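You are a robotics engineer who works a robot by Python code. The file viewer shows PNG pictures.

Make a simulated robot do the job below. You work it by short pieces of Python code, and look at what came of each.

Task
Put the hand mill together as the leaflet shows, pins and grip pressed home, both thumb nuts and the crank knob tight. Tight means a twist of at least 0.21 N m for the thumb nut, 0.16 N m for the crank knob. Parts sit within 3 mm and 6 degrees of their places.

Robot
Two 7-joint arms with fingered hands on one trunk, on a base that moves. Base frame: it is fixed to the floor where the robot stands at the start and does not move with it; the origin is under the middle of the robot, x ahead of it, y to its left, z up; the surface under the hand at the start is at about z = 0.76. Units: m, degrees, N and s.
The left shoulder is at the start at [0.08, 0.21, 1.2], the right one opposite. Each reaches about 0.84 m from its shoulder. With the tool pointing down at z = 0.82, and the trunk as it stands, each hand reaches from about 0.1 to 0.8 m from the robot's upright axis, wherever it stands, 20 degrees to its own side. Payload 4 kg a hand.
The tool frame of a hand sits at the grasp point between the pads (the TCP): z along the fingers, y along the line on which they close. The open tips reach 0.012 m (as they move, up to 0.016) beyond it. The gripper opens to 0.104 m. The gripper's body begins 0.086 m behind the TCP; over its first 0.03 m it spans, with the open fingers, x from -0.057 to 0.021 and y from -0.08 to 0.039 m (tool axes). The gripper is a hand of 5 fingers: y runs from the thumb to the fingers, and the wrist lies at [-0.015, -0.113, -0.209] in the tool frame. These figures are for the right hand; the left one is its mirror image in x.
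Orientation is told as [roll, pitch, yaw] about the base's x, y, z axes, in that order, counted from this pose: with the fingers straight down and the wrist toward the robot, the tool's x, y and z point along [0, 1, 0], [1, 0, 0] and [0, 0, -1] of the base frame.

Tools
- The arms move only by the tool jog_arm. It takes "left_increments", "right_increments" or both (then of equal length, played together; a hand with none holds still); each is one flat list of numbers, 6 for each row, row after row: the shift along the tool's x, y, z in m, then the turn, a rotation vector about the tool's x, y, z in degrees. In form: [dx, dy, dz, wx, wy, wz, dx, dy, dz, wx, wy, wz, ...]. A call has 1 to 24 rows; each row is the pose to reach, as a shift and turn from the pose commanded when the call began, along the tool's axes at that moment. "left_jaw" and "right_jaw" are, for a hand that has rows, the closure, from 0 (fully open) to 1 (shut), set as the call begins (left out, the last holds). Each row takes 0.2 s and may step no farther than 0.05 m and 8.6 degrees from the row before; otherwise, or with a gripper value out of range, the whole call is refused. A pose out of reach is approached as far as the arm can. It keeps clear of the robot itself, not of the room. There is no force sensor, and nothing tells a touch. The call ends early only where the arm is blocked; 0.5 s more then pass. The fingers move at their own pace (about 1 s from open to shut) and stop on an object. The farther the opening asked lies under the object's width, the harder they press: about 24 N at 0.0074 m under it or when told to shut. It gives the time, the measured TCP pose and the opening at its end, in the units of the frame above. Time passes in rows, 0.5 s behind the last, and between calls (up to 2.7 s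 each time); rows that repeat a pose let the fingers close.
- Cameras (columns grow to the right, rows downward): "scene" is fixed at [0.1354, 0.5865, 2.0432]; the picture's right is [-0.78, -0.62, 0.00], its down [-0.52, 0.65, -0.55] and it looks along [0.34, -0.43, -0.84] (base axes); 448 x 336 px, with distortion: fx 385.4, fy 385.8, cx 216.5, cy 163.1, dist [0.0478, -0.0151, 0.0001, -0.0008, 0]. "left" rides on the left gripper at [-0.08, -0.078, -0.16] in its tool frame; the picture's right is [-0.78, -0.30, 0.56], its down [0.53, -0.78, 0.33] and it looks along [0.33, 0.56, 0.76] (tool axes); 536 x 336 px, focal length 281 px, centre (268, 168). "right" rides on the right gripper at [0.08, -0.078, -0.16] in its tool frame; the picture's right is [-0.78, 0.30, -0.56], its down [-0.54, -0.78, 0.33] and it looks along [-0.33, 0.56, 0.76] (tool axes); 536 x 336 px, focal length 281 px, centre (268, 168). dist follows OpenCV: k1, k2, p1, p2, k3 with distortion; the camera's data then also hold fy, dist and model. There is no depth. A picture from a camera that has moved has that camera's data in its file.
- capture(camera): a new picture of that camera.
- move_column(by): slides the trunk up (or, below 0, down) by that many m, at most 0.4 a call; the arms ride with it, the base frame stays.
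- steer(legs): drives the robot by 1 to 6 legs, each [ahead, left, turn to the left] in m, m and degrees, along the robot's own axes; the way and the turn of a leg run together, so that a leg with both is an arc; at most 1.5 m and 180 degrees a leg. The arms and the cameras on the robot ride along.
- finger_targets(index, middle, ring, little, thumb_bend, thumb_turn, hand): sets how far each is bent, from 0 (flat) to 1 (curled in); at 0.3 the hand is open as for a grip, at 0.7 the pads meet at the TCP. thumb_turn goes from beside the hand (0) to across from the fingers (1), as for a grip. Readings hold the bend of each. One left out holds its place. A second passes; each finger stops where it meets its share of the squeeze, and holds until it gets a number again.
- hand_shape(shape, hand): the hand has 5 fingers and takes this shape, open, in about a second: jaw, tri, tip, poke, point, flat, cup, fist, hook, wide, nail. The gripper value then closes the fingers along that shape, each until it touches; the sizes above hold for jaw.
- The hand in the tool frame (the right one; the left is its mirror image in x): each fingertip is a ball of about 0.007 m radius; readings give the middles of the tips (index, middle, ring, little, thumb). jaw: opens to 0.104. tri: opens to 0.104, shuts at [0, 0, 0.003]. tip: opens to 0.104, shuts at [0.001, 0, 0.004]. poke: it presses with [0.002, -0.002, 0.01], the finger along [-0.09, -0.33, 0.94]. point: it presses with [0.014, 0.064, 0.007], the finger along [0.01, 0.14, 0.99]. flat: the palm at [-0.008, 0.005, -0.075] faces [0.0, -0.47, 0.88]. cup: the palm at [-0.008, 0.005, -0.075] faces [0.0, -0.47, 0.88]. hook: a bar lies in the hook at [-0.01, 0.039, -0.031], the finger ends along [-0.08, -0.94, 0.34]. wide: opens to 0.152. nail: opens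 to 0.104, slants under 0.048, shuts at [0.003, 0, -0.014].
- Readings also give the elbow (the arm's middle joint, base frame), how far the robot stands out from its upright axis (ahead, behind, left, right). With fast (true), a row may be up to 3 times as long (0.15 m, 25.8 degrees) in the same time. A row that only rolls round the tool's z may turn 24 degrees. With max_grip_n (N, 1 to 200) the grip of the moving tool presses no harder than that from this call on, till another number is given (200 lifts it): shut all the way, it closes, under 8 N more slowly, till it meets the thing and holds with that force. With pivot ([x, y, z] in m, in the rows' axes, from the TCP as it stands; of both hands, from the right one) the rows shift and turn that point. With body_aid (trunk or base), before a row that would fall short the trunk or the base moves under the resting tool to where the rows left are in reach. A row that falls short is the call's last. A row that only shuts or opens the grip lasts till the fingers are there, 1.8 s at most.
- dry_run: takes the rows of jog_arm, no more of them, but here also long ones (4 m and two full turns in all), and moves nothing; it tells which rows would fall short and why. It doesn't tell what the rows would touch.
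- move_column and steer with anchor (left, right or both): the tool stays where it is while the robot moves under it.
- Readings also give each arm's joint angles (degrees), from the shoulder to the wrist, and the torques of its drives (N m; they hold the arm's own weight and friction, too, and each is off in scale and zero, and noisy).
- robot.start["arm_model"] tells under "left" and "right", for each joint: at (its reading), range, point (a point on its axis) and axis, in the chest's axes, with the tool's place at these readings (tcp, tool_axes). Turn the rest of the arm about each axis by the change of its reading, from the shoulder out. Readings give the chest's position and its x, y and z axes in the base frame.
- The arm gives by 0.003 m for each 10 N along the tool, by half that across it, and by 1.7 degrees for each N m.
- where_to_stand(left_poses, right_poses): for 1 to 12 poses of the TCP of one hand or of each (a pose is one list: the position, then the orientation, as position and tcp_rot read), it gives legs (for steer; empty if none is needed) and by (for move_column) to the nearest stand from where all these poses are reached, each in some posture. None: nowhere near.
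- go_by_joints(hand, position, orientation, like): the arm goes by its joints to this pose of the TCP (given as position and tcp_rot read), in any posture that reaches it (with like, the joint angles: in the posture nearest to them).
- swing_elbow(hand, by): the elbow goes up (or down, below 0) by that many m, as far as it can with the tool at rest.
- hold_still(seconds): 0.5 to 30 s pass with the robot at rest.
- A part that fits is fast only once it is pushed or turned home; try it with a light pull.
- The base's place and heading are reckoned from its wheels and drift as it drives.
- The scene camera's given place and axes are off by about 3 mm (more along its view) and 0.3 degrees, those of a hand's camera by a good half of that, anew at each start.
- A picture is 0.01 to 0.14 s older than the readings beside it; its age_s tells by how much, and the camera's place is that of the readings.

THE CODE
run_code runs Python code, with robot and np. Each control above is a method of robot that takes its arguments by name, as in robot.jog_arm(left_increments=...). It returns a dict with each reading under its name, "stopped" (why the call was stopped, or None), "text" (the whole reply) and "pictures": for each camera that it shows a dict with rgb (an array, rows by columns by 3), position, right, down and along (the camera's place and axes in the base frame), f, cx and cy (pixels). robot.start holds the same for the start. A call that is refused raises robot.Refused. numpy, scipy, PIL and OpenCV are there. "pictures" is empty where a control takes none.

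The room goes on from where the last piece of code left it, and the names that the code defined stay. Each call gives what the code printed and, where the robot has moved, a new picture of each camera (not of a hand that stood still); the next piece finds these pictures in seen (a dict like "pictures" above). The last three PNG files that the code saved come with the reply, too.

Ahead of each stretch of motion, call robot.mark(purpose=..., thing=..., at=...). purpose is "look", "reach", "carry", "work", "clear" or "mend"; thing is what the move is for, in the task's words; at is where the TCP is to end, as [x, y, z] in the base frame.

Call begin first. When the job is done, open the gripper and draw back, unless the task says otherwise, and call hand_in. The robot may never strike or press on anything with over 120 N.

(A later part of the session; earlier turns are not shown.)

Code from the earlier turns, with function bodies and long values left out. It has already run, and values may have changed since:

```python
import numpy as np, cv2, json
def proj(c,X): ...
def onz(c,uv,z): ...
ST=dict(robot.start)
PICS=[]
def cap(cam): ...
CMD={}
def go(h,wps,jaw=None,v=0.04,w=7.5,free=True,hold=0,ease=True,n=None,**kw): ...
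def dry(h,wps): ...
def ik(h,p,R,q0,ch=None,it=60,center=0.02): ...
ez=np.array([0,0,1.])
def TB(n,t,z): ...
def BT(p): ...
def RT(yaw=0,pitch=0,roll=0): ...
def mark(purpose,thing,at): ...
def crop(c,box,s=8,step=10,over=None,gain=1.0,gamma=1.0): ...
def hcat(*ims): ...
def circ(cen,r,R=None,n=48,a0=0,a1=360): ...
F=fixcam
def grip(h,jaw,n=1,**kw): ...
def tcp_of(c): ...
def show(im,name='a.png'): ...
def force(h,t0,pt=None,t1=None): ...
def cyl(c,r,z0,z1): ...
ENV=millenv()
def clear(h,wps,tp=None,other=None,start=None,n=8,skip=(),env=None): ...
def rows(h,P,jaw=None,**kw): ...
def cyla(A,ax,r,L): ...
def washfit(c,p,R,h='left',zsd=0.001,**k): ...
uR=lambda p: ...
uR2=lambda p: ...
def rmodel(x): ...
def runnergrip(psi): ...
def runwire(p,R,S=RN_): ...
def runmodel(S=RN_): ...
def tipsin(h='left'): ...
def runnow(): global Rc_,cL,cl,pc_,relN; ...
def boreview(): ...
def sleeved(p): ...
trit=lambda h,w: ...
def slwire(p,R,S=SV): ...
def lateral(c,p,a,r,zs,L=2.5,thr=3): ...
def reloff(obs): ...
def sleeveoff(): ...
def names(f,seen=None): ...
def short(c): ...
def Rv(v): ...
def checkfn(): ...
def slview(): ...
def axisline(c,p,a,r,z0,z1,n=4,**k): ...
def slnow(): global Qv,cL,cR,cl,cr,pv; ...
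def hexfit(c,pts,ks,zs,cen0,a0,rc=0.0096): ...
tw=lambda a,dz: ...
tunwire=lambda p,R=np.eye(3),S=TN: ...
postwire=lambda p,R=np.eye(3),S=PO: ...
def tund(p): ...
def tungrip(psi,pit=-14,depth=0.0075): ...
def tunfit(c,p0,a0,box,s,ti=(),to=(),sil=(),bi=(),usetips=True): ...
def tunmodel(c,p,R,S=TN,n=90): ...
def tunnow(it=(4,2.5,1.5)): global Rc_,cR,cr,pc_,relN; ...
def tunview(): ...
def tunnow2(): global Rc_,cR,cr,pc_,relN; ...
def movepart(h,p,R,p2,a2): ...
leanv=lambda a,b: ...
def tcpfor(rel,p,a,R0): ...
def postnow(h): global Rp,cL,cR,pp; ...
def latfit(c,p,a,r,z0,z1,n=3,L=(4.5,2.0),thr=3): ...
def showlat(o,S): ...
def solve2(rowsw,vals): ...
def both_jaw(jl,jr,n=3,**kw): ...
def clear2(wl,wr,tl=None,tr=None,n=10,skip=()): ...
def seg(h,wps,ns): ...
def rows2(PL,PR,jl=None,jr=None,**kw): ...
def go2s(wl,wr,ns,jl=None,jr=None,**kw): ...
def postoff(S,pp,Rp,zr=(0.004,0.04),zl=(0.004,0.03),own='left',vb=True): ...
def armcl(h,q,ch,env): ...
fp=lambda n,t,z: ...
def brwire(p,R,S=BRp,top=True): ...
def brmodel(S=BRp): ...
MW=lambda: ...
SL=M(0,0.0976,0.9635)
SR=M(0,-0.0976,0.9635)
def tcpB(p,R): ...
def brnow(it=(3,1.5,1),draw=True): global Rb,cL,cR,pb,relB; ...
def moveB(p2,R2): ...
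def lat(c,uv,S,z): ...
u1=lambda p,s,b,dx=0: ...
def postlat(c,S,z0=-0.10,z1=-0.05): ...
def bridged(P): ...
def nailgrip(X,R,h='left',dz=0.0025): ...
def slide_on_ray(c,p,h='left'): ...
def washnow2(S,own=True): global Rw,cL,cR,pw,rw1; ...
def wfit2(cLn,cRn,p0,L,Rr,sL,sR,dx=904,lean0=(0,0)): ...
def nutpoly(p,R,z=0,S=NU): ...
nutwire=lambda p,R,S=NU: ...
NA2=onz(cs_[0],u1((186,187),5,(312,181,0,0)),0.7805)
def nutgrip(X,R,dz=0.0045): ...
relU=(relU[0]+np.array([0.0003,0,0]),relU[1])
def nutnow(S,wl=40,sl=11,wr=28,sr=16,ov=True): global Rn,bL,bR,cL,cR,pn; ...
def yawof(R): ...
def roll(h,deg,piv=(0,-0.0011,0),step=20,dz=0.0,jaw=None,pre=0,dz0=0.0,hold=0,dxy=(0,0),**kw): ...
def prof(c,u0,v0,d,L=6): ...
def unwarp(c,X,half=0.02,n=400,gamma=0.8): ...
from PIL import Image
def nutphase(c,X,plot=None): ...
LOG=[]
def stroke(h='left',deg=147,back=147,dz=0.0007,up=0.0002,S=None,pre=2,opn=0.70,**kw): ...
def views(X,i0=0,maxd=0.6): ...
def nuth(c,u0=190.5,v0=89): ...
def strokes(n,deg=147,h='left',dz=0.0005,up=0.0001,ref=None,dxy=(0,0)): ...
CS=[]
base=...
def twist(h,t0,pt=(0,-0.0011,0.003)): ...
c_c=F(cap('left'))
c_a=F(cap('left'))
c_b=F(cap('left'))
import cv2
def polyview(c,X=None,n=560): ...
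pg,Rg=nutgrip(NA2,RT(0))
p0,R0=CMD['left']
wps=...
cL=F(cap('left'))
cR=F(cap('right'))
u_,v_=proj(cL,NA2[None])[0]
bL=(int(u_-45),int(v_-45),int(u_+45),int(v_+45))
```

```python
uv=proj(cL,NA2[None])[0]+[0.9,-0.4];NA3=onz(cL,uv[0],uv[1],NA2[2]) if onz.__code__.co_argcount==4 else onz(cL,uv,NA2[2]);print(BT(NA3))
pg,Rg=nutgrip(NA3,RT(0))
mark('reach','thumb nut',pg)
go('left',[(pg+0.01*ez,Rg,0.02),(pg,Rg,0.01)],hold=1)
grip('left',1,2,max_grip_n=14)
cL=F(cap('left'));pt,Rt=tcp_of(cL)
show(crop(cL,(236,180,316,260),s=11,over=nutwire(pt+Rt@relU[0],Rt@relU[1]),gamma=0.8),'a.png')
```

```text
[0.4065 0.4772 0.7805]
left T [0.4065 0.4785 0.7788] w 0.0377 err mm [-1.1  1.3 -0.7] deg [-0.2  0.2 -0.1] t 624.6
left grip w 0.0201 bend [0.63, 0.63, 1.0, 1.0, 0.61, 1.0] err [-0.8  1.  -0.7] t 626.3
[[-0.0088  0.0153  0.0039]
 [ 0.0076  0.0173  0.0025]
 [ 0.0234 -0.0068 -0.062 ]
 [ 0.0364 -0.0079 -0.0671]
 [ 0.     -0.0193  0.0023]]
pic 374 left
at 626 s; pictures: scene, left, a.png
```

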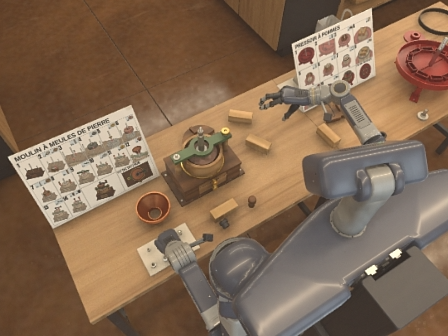

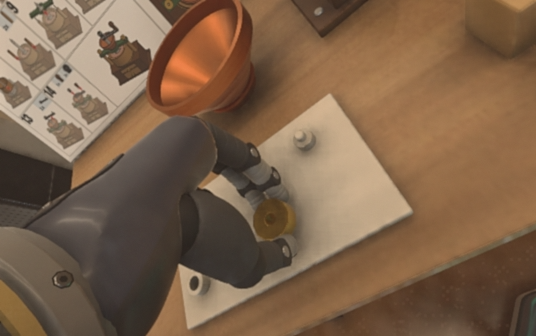

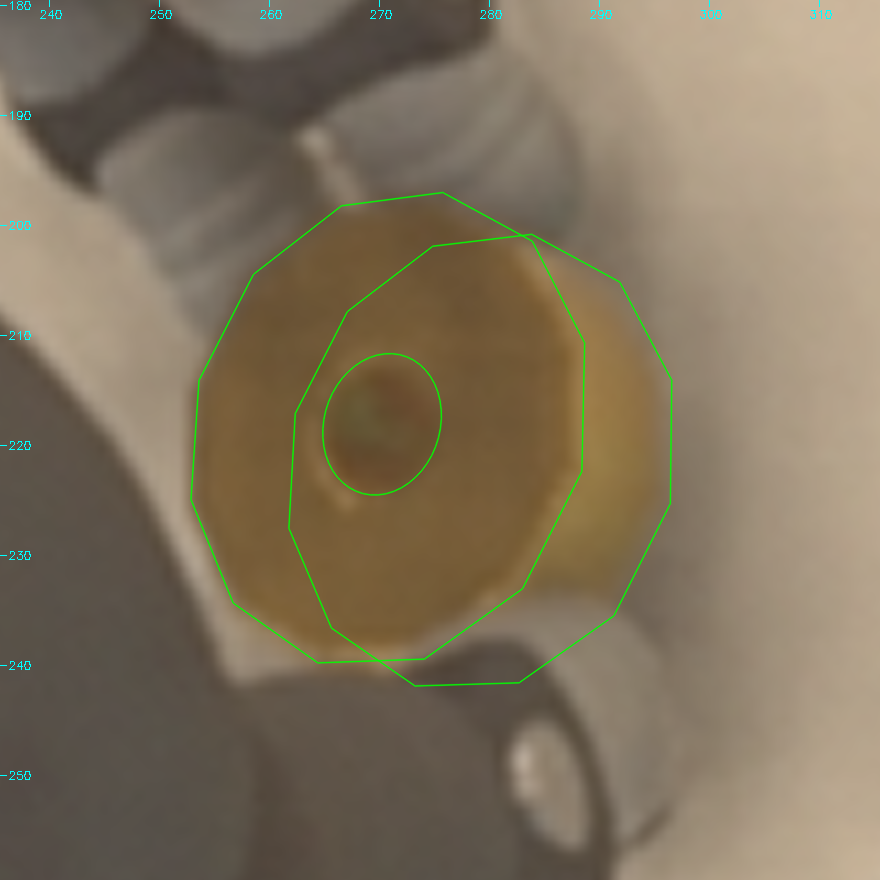

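```python
ENV.pop('nutA',None)
pS=lambda yaw,top,S=SL:(S+top*ez-RT(yaw)@relU[0],RT(yaw))
for yy in (110,100,90,75,60,30,0,-60,-100,-120,-140):
    P_=pS(yy,0.004);q_=ik('left',P_[0],P_[1],ST['left_joint angles'])
    print(yy,np.round(q_[0] if isinstance(q_,tuple) else q_,0),q_[1:] if isinstance(q_,tuple) else '',end=' ');clear('left',[pS(yy-1,0.004)],tp=trit('left',0.032),start=P_,other=CMD['right'],skip=('studL','postL','bridge'))
```

```text
110 [ -32.   81.   68.   25. -100. -108.  113.] (np.float64(0.007127006570475193), np.float64(0.005379491379642003), array([[ 0.2564,  0.3627,  1.2814],
       [ 0.2566,  0.3627,  1.2114],
       [ 0.3102,  0.2917,  1.1977],
       [ 0.4201,  0.1161,  1.1581],
       [ 0.5126,  0.085 ,  1.1684],
       [ 0.6902, -0.0152,  1.1733],
       [ 0.6906,  0.027 ,  1.1174]])) left {'spindle': (28, np.float64(1.0), 52)}
100 [ -38.   78.   65.   36.  -99. -103.  100.] (np.float64(0.0035625198141722063), np.float64(0.00312568745582817), array([[ 0.2564,  0.3627,  1.2814],
       [ 0.2566,  0.3627,  1.2114],
       [ 0.303 ,  0.2878,  1.1931],
       [ 0.3953,  0.1051,  1.142 ],
       [ 0.4885,  0.0791,  1.1581],
       [ 0.6709, -0.0107,  1.1733],
       [ 0.6787,  0.0308,  1.1174]])) left {'spindle': (29, np.float64(0.12), 52)}
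90 [-42.  75.  61.  44. -96. -98.  88.] (np.float64(0.0023351044205169084), np.float64(0.0021708649912728067), array([[ 0.2564,  0.3627,  1.2814],
       [ 0.2566,  0.3627,  1.2114],
       [ 0.2972,  0.286 ,  1.1875],
       [ 0.3754,  0.1013,  1.1223],
       [ 0.468 ,  0.0789,  1.1456],
       [ 0.6528, -0.003 ,  1.1733],
       [ 0.6676,  0.0366,  1.1174]])) left {}
75 [-45.  69.  55.  56. -88. -93.  71.] (np.float64(0.001521055068569048), np.float64(0.0014485492778265963), array([[0.2564, 0.3627, 1.2814],
       [0.2566, 0.3627, 1.2114],
       [0.2908, 0.2863, 1.1784],
       [0.3542, 0.1051, 1.0909],
       [0.4442, 0.0867, 1.1254],
       [0.6288, 0.0143, 1.1733],
       [0.6533, 0.0486, 1.1174]])) left {}
60 [-47.  63.  50.  66. -77. -88.  54.] (np.float64(0.0011225301949740563), np.float64(0.0010640944772997121), array([[0.2564, 0.3627, 1.2814],
       [0.2566, 0.3627, 1.2114],
       [0.2872, 0.2889, 1.1699],
       [0.3422, 0.1163, 1.0618],
       [0.4283, 0.1013, 1.1063],
       [0.61  , 0.0371, 1.1733],
       [0.6425, 0.064 , 1.1174]])) left {}
30 [-45.  53.  44.  80. -53. -84.  21.] (np.float64(0.0008173279025326336), np.float64(0.0007186443856373063), array([[0.2564, 0.3627, 1.2814],
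       [0.2566, 0.3627, 1.2114],
       [0.2865, 0.2973, 1.1573],
       [0.3403, 0.1469, 1.0194],
       [0.4186, 0.1393, 1.078 ],
       [0.593 , 0.0933, 1.1733],
       [0.6346, 0.1003, 1.1174]])) left {}
0 [-38.  49.  42.  86. -28. -85. -11.] (np.float64(0.00893712699440783), np.float64(0.0004608955836698317), array([[0.2564, 0.3627, 1.2814],
       [0.2566, 0.3627, 1.2114],
       [0.2921, 0.3046, 1.1525],
       [0.3587, 0.1705, 1.0039],
       [0.4334, 0.1728, 1.0675],
       [0.6063, 0.1504, 1.1733],
       [0.6458, 0.1357, 1.1174]])) left {'leaflet': (30, np.float64(1.0), 36)}
-60 [  2.  51.  -1.  69.  33. -98. -50.] (np.float64(0.016983442525972937), np.float64(0.0016487062866536427), array([[0.2564, 0.3627, 1.2814],
       [0.2566, 0.3627, 1.2114],
       [0.3229, 0.3404, 1.1548],
       [0.4659, 0.2928, 1.0072],
       [0.5353, 0.2685, 1.0722],
       [0.7025, 0.2103, 1.1734],
       [0.7096, 0.1688, 1.1174]])) left {}
-100 [   7.   67.  -16.   40.   54. -106.  -86.] (np.float64(0.03320894761184876), np.float64(0.005419332862656969), array([[0.2564, 0.3627, 1.2814],
       [0.2566, 0.3627, 1.2114],
       [0.337 , 0.3435, 1.1758],
       [0.5186, 0.306 , 1.0752],
       [0.5964, 0.2659, 1.1193],
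       [0.7762, 0.1862, 1.1734],
       [0.7549, 0.1499, 1.1174]])) left {}
-120 [   6.   78.  -38.   19.   72. -107. -107.] (np.float64(0.00792622233008229), np.float64(0.005582511725098286), array([[0.2564, 0.3627, 1.2814],
       [0.2566, 0.3627, 1.2114],
       [0.3419, 0.3402, 1.1935],
       [0.5409, 0.3004, 1.1362],
       [0.6204, 0.2475, 1.159 ],
       [0.8025, 0.1568, 1.1734],
       [0.77  , 0.1301, 1.1174]])) left {}
-140 [  -3.   85.   15.    3.   11. -112. -133.] (np.float64(4.7449514935809605), np.float64(2.0922919843689023), array([[0.2564, 0.3627, 1.2814],
       [0.2566, 0.3627, 1.2114],
       [0.3387, 0.3267, 1.2043],
       [0.527 , 0.2386, 1.1685],
       [0.6181, 0.2057, 1.1843],
       [0.8057, 0.1261, 1.1768],
       [0.7681, 0.1109, 1.1198]])) left {'sleeve': (25, np.float64(1.0), 36), 'spindle': (28, np.float64(1.0), 36)}
at 626 s; pictures: none, as the robot has not moved
```

```python
p0,R0=CMD['left']
Ph=pS(30,0.0215)
wps=[(p0+0.03*ez,R0,0.016),(TB(0.45,0.44,0.93),RT(12)),(Ph[0]+TB(-0.04,0.02,0.035)-TB(0,0,0),RT(26)),(Ph[0]+0.015*ez,Ph[1]),(Ph[0],Ph[1],0.01)]
clear('left',wps,tp=trit('left',0.022),other=CMD['right'])
mark('carry','thumb nut',pS(30,0.008)[0])
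go('left',wps,hold=1)
T0=np.array(ST['left_joint torques'])
nutnow(SL,wr=18,sr=24)
```

```text
left {'table': (11, np.float64(0.12), 19), 'standB': (12, np.float64(0.12), 25), 'studL': (12, np.float64(5.0), 51), 'bridge': (24, np.float64(5.0), 19), 'hoB': (25, np.float64(0.12), 27), 'stand': (27, np.float64(0.12), 17)}
left T [0.6288 0.3373 0.9821] w 0.0202 err mm [ 0.2 -1.5  0.5] deg [-0.1 -0.2 -0. ] t 630.4
pic 375 left
pic 376 right
(244, 183, 324, 263) (114, 1, 150, 37)
nut top [-0.  -0.8 21.1] [[-0.0088, 0.0153, 0.0039], [0.0076, 0.0173, 0.0025], [0.0, -0.0193, 0.0023]] [-36.6, 49.7, 28.3, 82.0, -44.4, -92.0, 25.6] [0.28 0.29 1.  ]
at 630 s; pictures: scene, left, a.png, b.png
```

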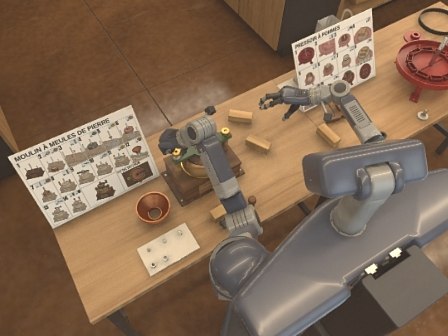

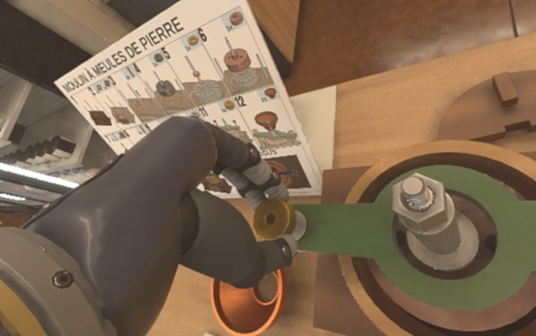

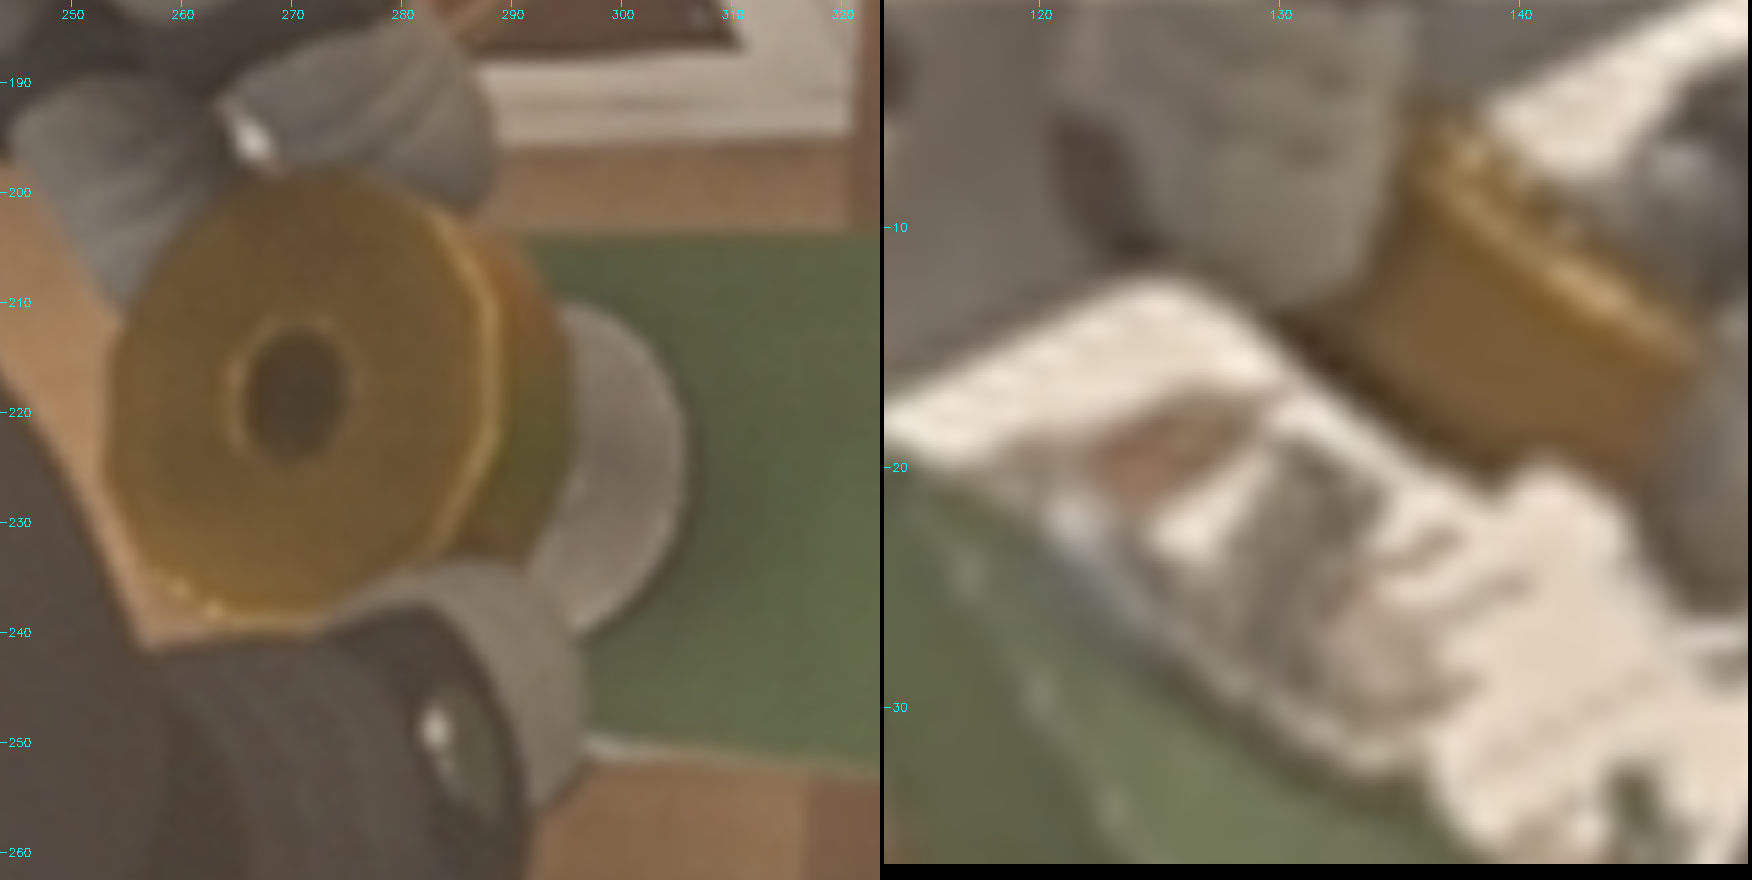

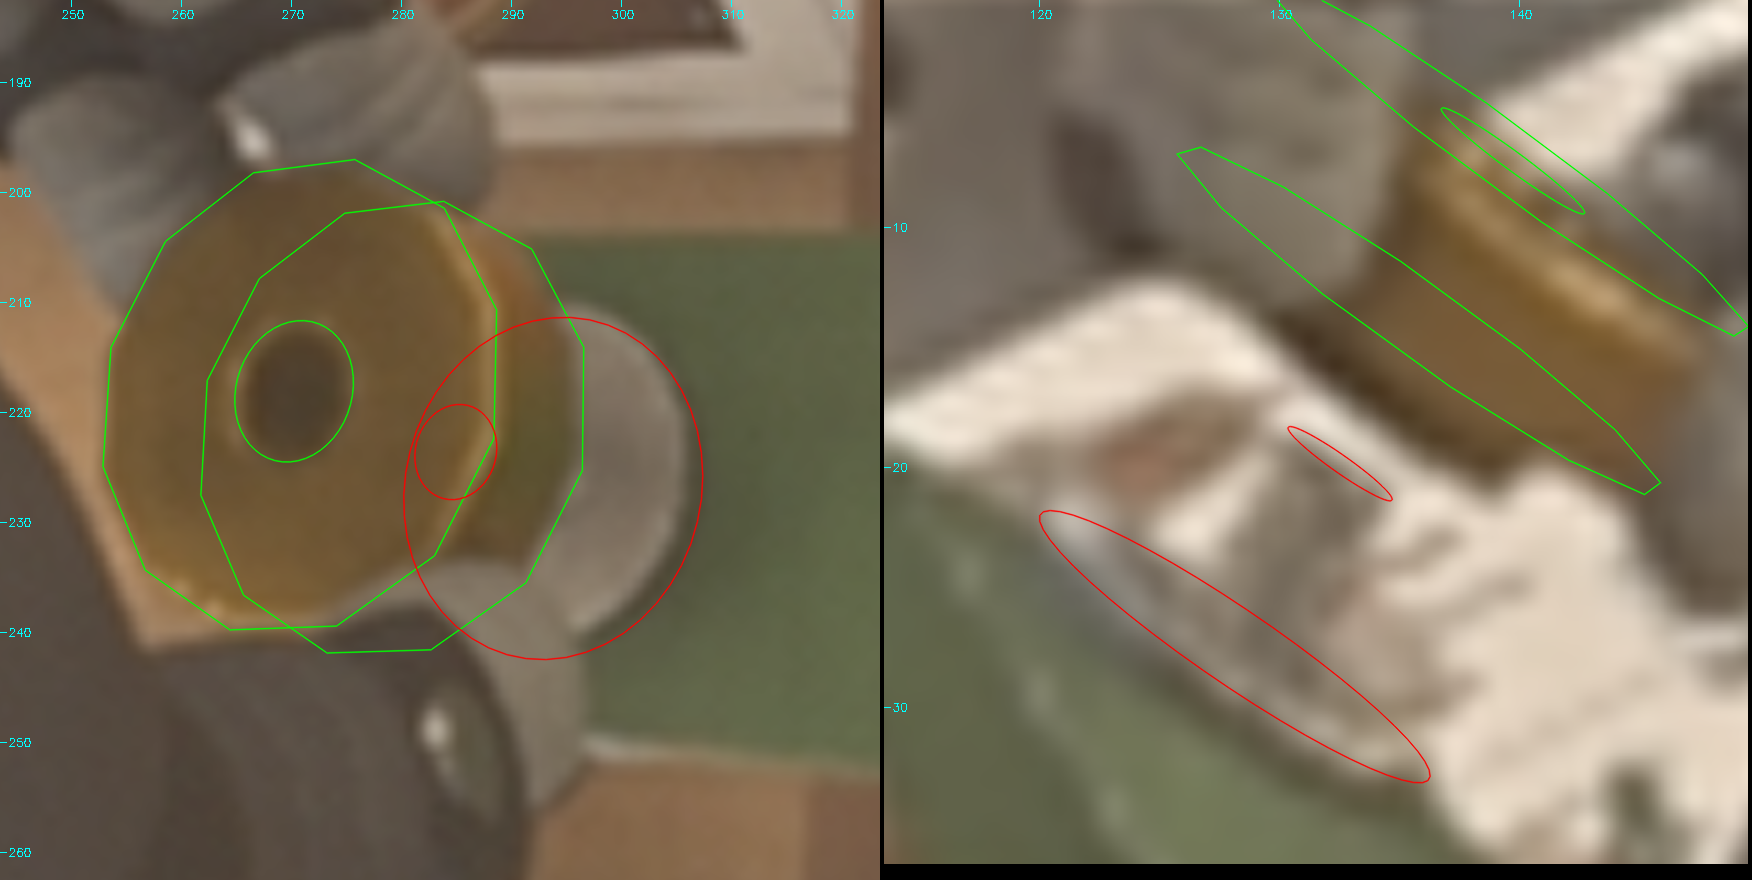

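```python
p0,R0=CMD['left'];sh=TB(-0.0002,0.0009,0)-TB(0,0,0)
rows('left',[(p0+sh-k_*ez,R0) for k_ in (0.001,0.003,0.005,0.007,0.009)])
print(force('left',T0))
nutnow(SL,wr=18,sr=24,ov=False)
```

```text
left T [0.6286 0.3384 0.972 ] w 0.0184 err [ 0.2 -1.2 -0.6] stopped None t 631.8
(array([ 1.6,  0.2, -1. ]), array([-0. , -0.1,  0.1,  0.2,  0. ,  0. , -0.1]))
pic 377 left
pic 378 right
(239, 182, 319, 262) (114, 1, 150, 37)
nut top [ 0.5 -0.1 12.2] [[-0.0098, 0.0157, 0.0046], [0.0093, 0.017, 0.004], [-0.0007, -0.0187, 0.0034]] [-36.5, 48.7, 28.5, 81.7, -43.9, -90.9, 26.1] [0.28 0.3  1.  ]
at 632 s; pictures: scene, left, a.png
```

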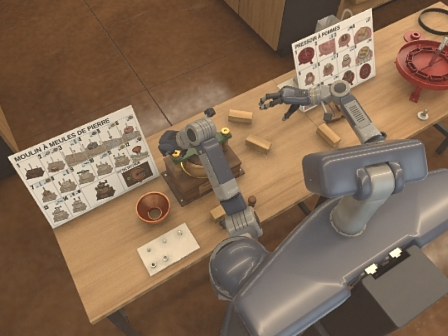

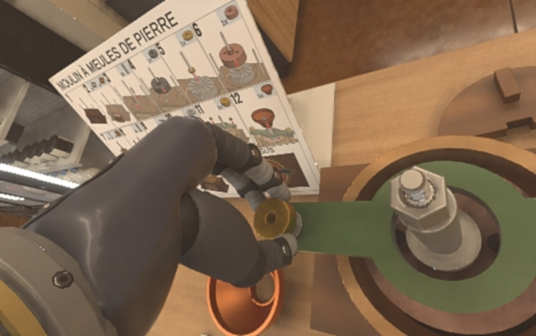

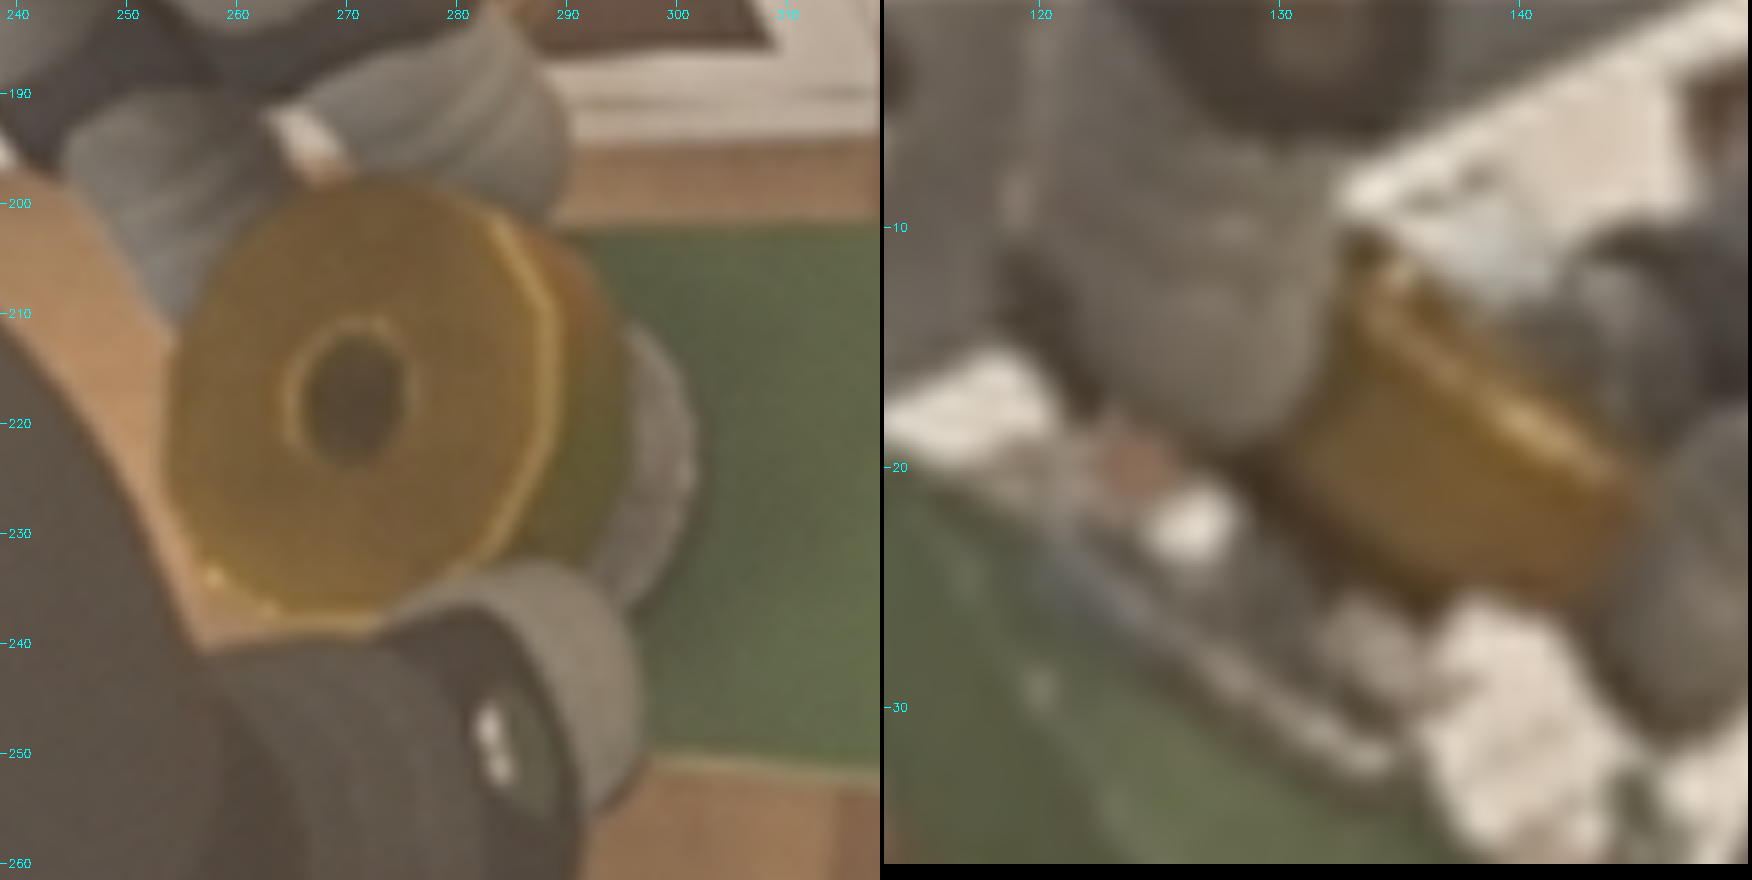

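```python
p0,R0=CMD['left']
rows('left',[(p0-k_*ez,R0) for k_ in (0.002,0.004,0.006)])
print(force('left',T0))
nutnow(SL,wr=18,sr=24,ov=False)
```

```text
left T [0.6282 0.3392 0.9684] w 0.018 err [-0.2 -0.4  1.8] stopped None t 632.5
(array([ 1.4,  1.9, -6.1]), array([-0.1, -0.1, -0.4, -0.3, -0. ,  0. , -0.1]))
pic 379 left
pic 380 right
(237, 180, 317, 260) (113, 1, 149, 37)
nut top [0.1 0.5 8.9] [[-0.0096, 0.0142, 0.0048], [0.0093, 0.017, 0.004], [-0.0002, -0.0198, 0.0029]] [-36.6, 48.0, 28.6, 81.9, -43.6, -90.4, 26.3] [0.28 0.3  1.  ]
at 633 s; pictures: scene, left, a.png
```

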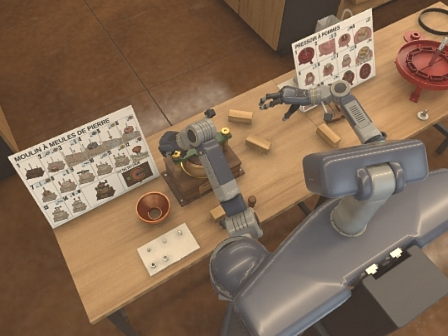

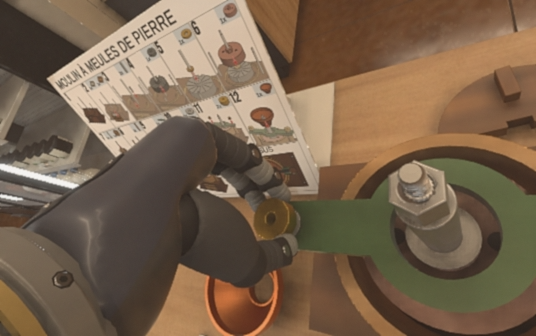

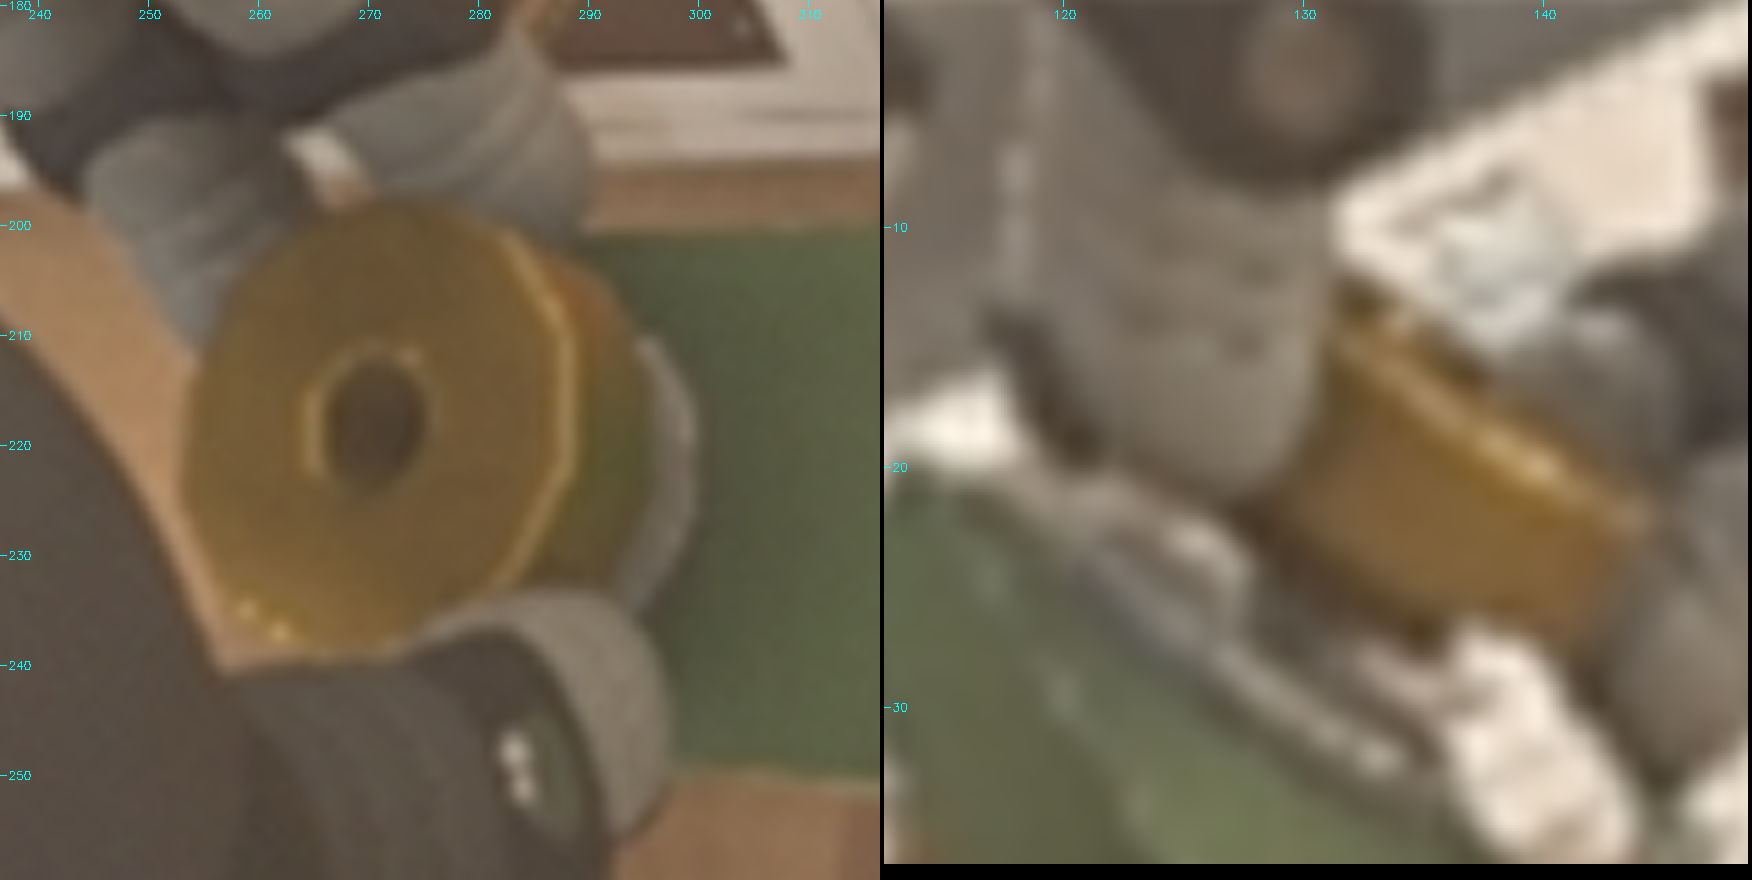

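```python
inc=[]
for d_ in np.linspace(0,135,8)[1:]: inc+=[0,0,0,0,0,float(d_)]
t1_=robot.dry_run(left_increments=inc)['text'][:300];print(t1_)
inc=[]
for d_ in np.linspace(0,-60,4)[1:]: inc+=[0,0,0,0,0,float(d_)]
t2_=robot.dry_run(left_increments=inc)['text'][:300];print(t2_)
if t1_.startswith('every') and t2_.startswith('every'):
    mark('work','thumb nut',CMD['left'][0])
    roll('left',135,step=20);c_a=F(cap('left'));c_r0=F(cap('right'));print(ST['left_joint angles'])
    roll('left',-195,jaw=0.70,pre=1,dz0=-0.0012,step=23);c_b=F(cap('left'));c_r1=F(cap('right'));print(ST['left_joint angles'])
    Image.fromarray(np.hstack([polyview(c) for c in (PICS[379],c_a,c_b)])).save('a.png')
    show(hcat(*[crop(c,(113,1,149,37),s=16,gamma=0.8) for c in (PICS[380],c_r0,c_r1)]),'b.png')
```

```text
every row is in reach
left fingertips at the last pose, as now bent (base frame): [[0.693, 0.086, 0.961], [0.706, 0.072, 0.962], [0.732, 0.081, 1.031], [0.742, 0.074, 1.037], [0.72, 0.107, 0.963]]
every row is in reach
left fingertips at the last pose, as now bent (base frame): [[0.723, 0.101, 0.961], [0.706, 0.11, 0.962], [0.684, 0.095, 1.031], [0.672, 0.099, 1.037], [0.702, 0.072, 0.963]]
left T [0.6269 0.3392 0.9688] yaw -104.4 cmd -105.0 w 0.018 err [-0.2  1.2  2.2] stopped None t 634.6 tq [-1.63, 14.86, -0.72, 2.92, 0.59, -0.1, -0.05]
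pic 381 left
pic 382 right
[-4.7, 68.5, 19.1, 38.3, 19.6, -115.0, -98.6]
left T [0.6274 0.3409 0.9683] yaw 90.4 cmd 90.0 w 0.031 err [0.  0.7 0.5] stopped None t 637.5 tq [-0.01, 17.88, -2.73, 3.35, -0.89, -0.03, 0.06]
pic 383 left
pic 384 right
[-33.7, 66.2, 30.2, 46.2, -67.8, -110.3, 88.8]
at 637 s; pictures: scene, left, a.png, b.png
```

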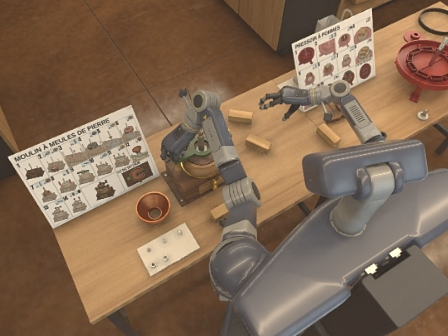

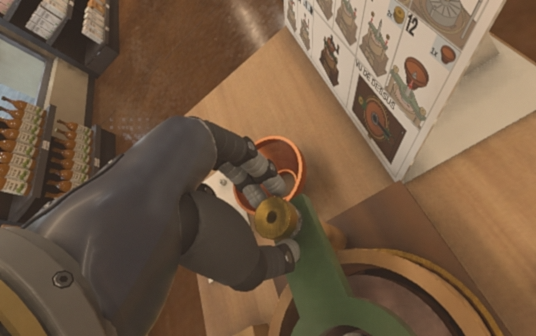

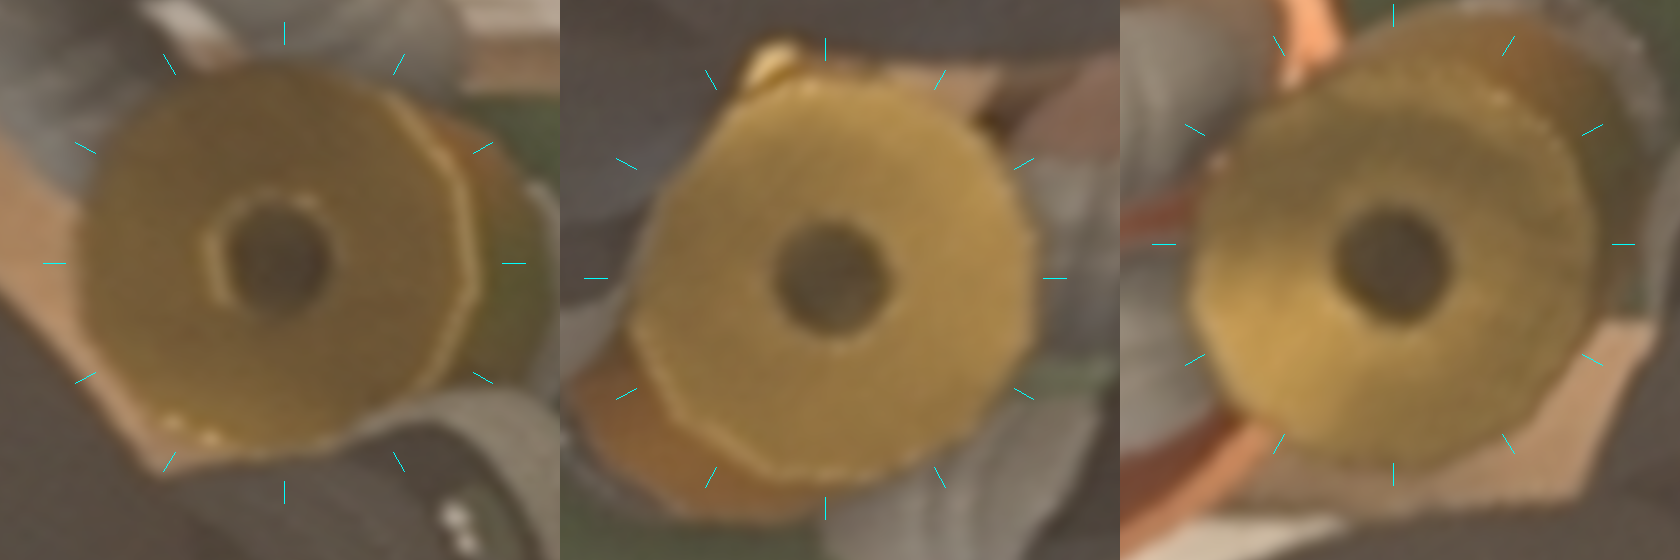

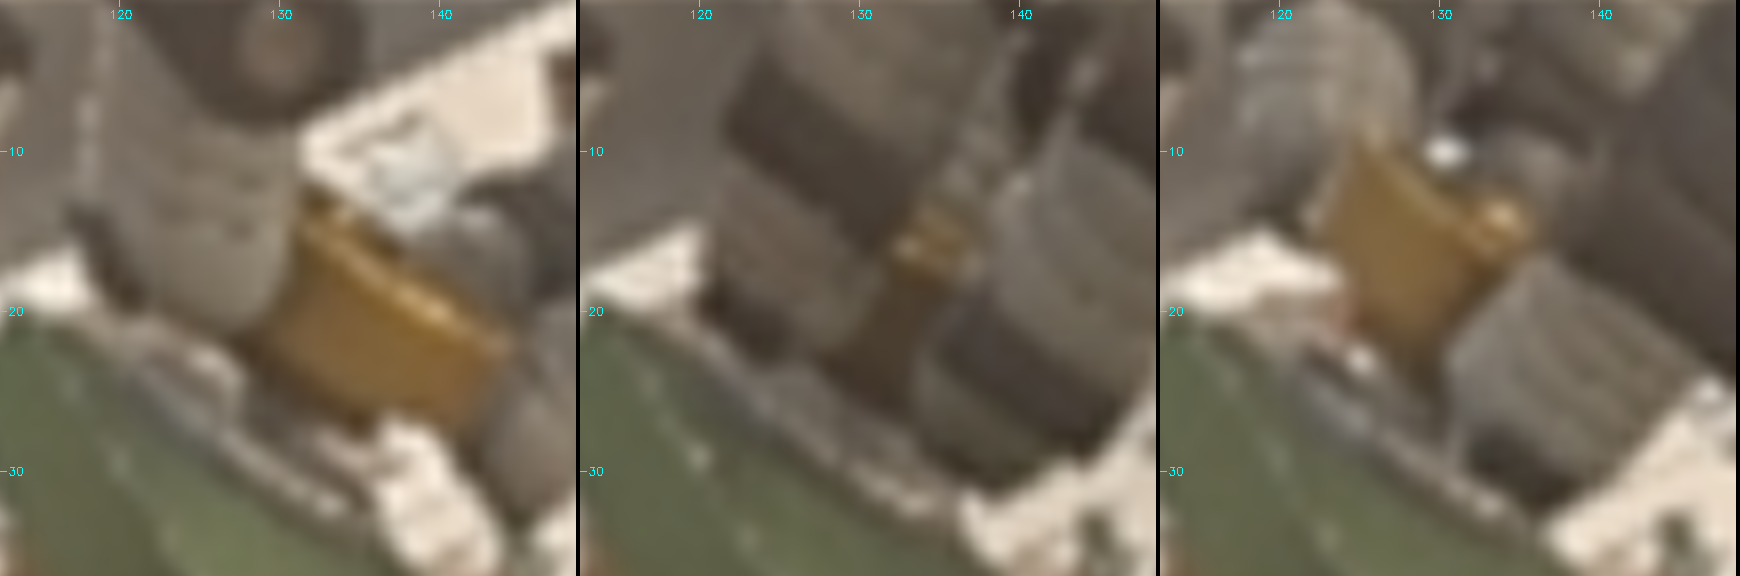

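```python
BASE=[]
def strokes(n,deg=188,h='left',dz=0.00055,up=0.0,dxy=(0,0),piv=(0,-0.0011,0),opn=0.70,obs='right'):
    for it in range(n):
        roll(h,deg,jaw=1,pre=2,dz=dz,step=23.6,piv=piv)
        ca=F(cap(h));LOG.append(ca);tq7=ST[h+'_joint torques'][6];tp_=np.array(ST[h+'_fingertips'])[[0,1,4]]
        print('   tq7',tq7,tp_.tolist())
        if abs(tq7)>0.25 or abs(tp_[2,0])>0.0028: print('RESISTS');return True
        BASE.append(ST[h+'_joint torques'])
        roll(h,-deg,jaw=opn,pre=1,dz0=-up,step=23.6,dxy=dxy if it==0 else (0,0),piv=piv)
        if obs: CS.append(F(cap(obs)))
    return False
CS=[]
mark('work','thumb nut',CMD['left'][0]-0.002*ez)
strokes(4,dxy=(0,0.0004))
show(hcat(*[crop(c,(113,1,149,37),s=12,gamma=0.8) for c in CS[-4:]]),'b.png')
Image.fromarray(np.hstack([polyview(c,n=440) for c in LOG[-4:]])).save('a.png')
```

```text
left T [0.6273 0.34   0.9672] yaw -98.0 cmd -98.0 w 0.0198 err [ 0.1  2.  -0.1] stopped None t 640.4 tq [-0.79, 17.05, -0.71, 3.14, 0.69, -0.23, 0.03]
pic 385 left
   tq7 0.03 [[-0.0085, 0.0145, 0.0039], [0.0099, 0.0165, 0.0044], [0.0002, -0.0198, 0.0022]]
left T [0.6271 0.342  0.9678] yaw 90.3 cmd 90.0 w 0.031 err [-0.3  1.5  0.5] stopped None t 643.5 tq [-0.8, 17.24, -2.62, 3.62, -0.72, 0.03, -0.01]
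pic 386 right
left T [0.6278 0.3381 0.9672] yaw -97.9 cmd -98.0 w 0.0211 err [ 0.6 -0.2  0.5] stopped None t 646.7 tq [-1.42, 17.39, -0.84, 3.18, 1.19, -1.12, 0.18]
pic 387 left
   tq7 0.18 [[-0.0091, 0.0172, 0.0039], [0.0094, 0.016, 0.0038], [0.0001, -0.0193, 0.0029]]
left T [0.6273 0.3411 0.9677] yaw 90.4 cmd 90.0 w 0.0308 err [-0.1  0.6  1. ] stopped None t 649.8 tq [-0.83, 16.91, -2.96, 3.67, -0.83, -0.1, -0.01]
pic 388 right
left T [0.6279 0.3386 0.9668] yaw -98.2 cmd -98.0 w 0.0198 err [0.6 0.2 0.6] stopped None t 653.0 tq [-1.78, 16.19, -0.94, 3.21, 1.08, -1.05, 0.14]
pic 389 left
   tq7 0.14 [[-0.0081, 0.0171, 0.0042], [0.0091, 0.015, 0.0037], [0.0002, -0.0206, 0.0031]]
left T [0.6263 0.3414 0.9653] yaw 90.2 cmd 90.0 w 0.0295 err [-1.1  0.9 -0.9] stopped None t 656.3 tq [-0.17, 17.98, -2.79, 3.31, -0.83, -0.05, -0.03]
pic 390 right
left T [0.6285 0.3401 0.9644] yaw -98.0 cmd -98.0 w 0.0187 err [ 1.2  1.7 -1.2] stopped None t 659.1 tq [-1.7, 16.32, -0.95, 3.63, 1.08, -0.61, 0.13]
pic 391 left
   tq7 0.13 [[-0.0076, 0.0166, 0.0042], [0.0092, 0.0147, 0.0033], [-0.0003, -0.0191, 0.0033]]
left T [0.6264 0.3412 0.9648] yaw 90.3 cmd 90.0 w 0.0318 err [-1.   0.7 -0.8] stopped None t 662.4 tq [-0.21, 17.47, -3.02, 3.61, -0.94, -0.11, 0.06]
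pic 392 right
at 662 s; pictures: scene, b.png, a.png
```

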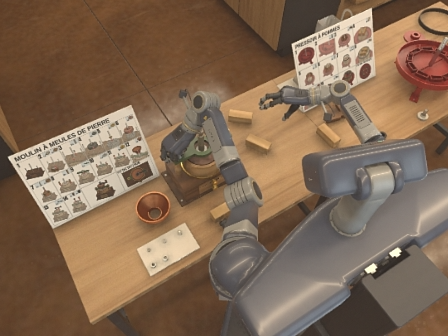

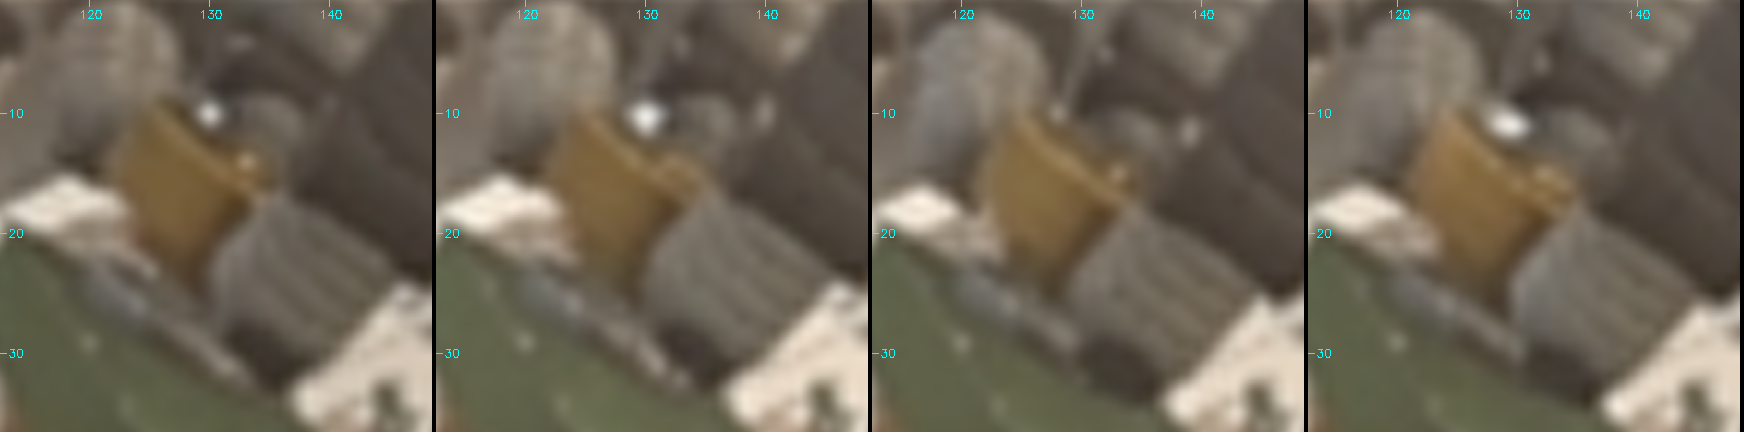

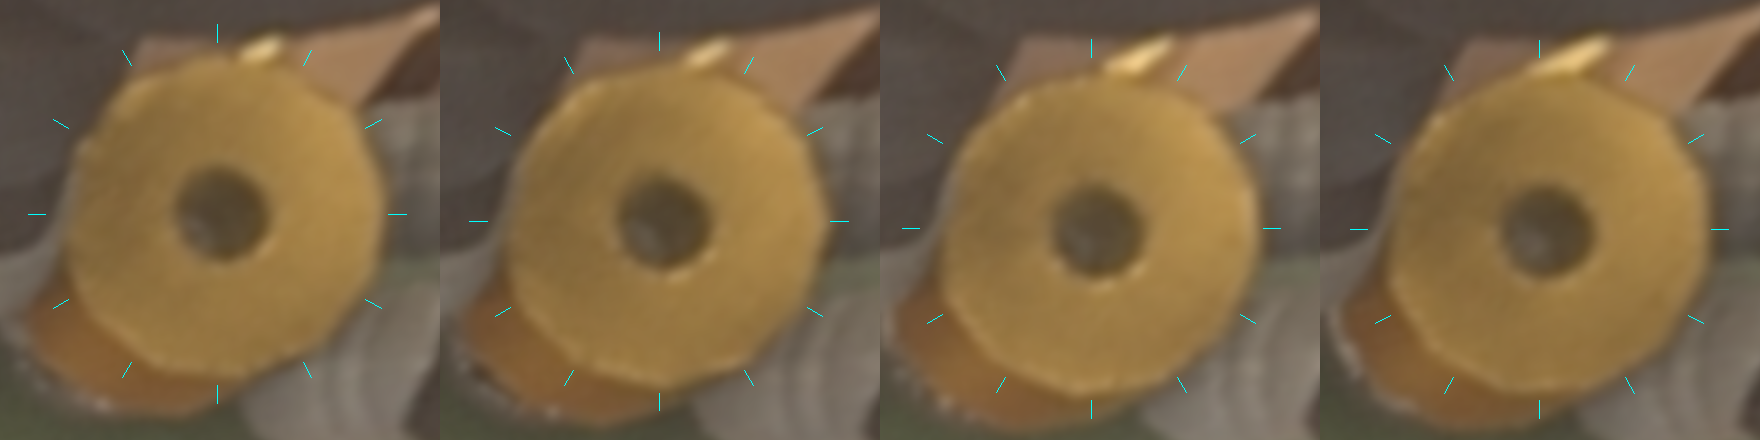

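```python
mark('work','thumb nut',CMD['left'][0]-0.002*ez)
res_=strokes(4)
show(hcat(*[crop(c,(113,1,149,37),s=12,gamma=0.8) for c in CS[-4:]]),'b.png')
Image.fromarray(np.hstack([polyview(c,n=440) for c in LOG[-4:]])).save('a.png')
twist('left',np.mean(BASE,0))
```

```text
left T [0.6279 0.3385 0.9642] yaw -98.1 cmd -98.0 w 0.0213 err [ 0.7  0.1 -0.9] stopped None t 665.6 tq [-1.16, 16.34, -1.2, 2.74, 1.01, -1.08, 0.19]
pic 393 left
   tq7 0.19 [[-0.0089, 0.0158, 0.0032], [0.01, 0.015, 0.0033], [-0.0003, -0.0203, 0.0039]]
left T [0.628  0.3412 0.9642] yaw 90.3 cmd 90.0 w 0.0312 err [ 0.6  0.6 -0.9] stopped None t 668.7 tq [-0.7, 17.08, -3.1, 3.62, -0.92, -0.12, 0.0]
pic 394 right
left T [0.6279 0.3386 0.9647] yaw -98.1 cmd -98.0 w 0.0198 err [0.6 0.2 0.2] stopped None t 671.8 tq [-0.68, 16.85, -0.98, 2.99, 0.74, -0.28, 0.01]
pic 395 left
   tq7 0.01 [[-0.0087, 0.0154, 0.0042], [0.0089, 0.0156, 0.0028], [0.0005, -0.0216, 0.0031]]
left T [0.6266 0.3401 0.9637] yaw 90.3 cmd 90.0 w 0.0305 err [-0.8 -0.4 -0.8] stopped None t 675.1 tq [-0.16, 17.67, -3.02, 3.23, -0.93, -0.07, 0.08]
pic 396 right
left T [0.627  0.3392 0.9639] yaw -97.7 cmd -98.0 w 0.0195 err [-0.3  0.9 -0.1] stopped None t 678.0 tq [-2.22, 17.03, -0.52, 2.45, 1.36, -0.35, -0.1]
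pic 397 left
   tq7 -0.1 [[-0.0093, 0.0157, 0.0041], [0.0101, 0.0159, 0.0031], [-0.0026, -0.0203, 0.0026]]
left T [0.6267 0.3417 0.9636] yaw 90.3 cmd 90.0 w 0.0309 err [-0.7  1.1 -0.4] stopped None t 681.0 tq [-0.17, 17.6, -2.71, 3.56, -0.8, -0.04, 0.08]
pic 398 right
left T [0.6341 0.3358 0.9619] yaw -97.5 cmd -98.0 w 0.015 err [ 6.8 -2.6 -1.5] stopped None t 684.3 tq [-0.36, 15.72, -1.16, 2.62, 0.57, -3.53, 0.42]
pic 399 left
   tq7 0.42 [[-0.0085, 0.0166, 0.0045], [0.0097, 0.0103, 0.0019], [0.0099, -0.0144, 0.0003]]
RESISTS
F [-11.2   3.8   3.3] Mz -0.13 q7 only 0.42 [-0.23 -0.16  0.16  0.2  -0.02 -0.   -0.  ]
at 684 s; pictures: scene, left, b.png, a.png
```

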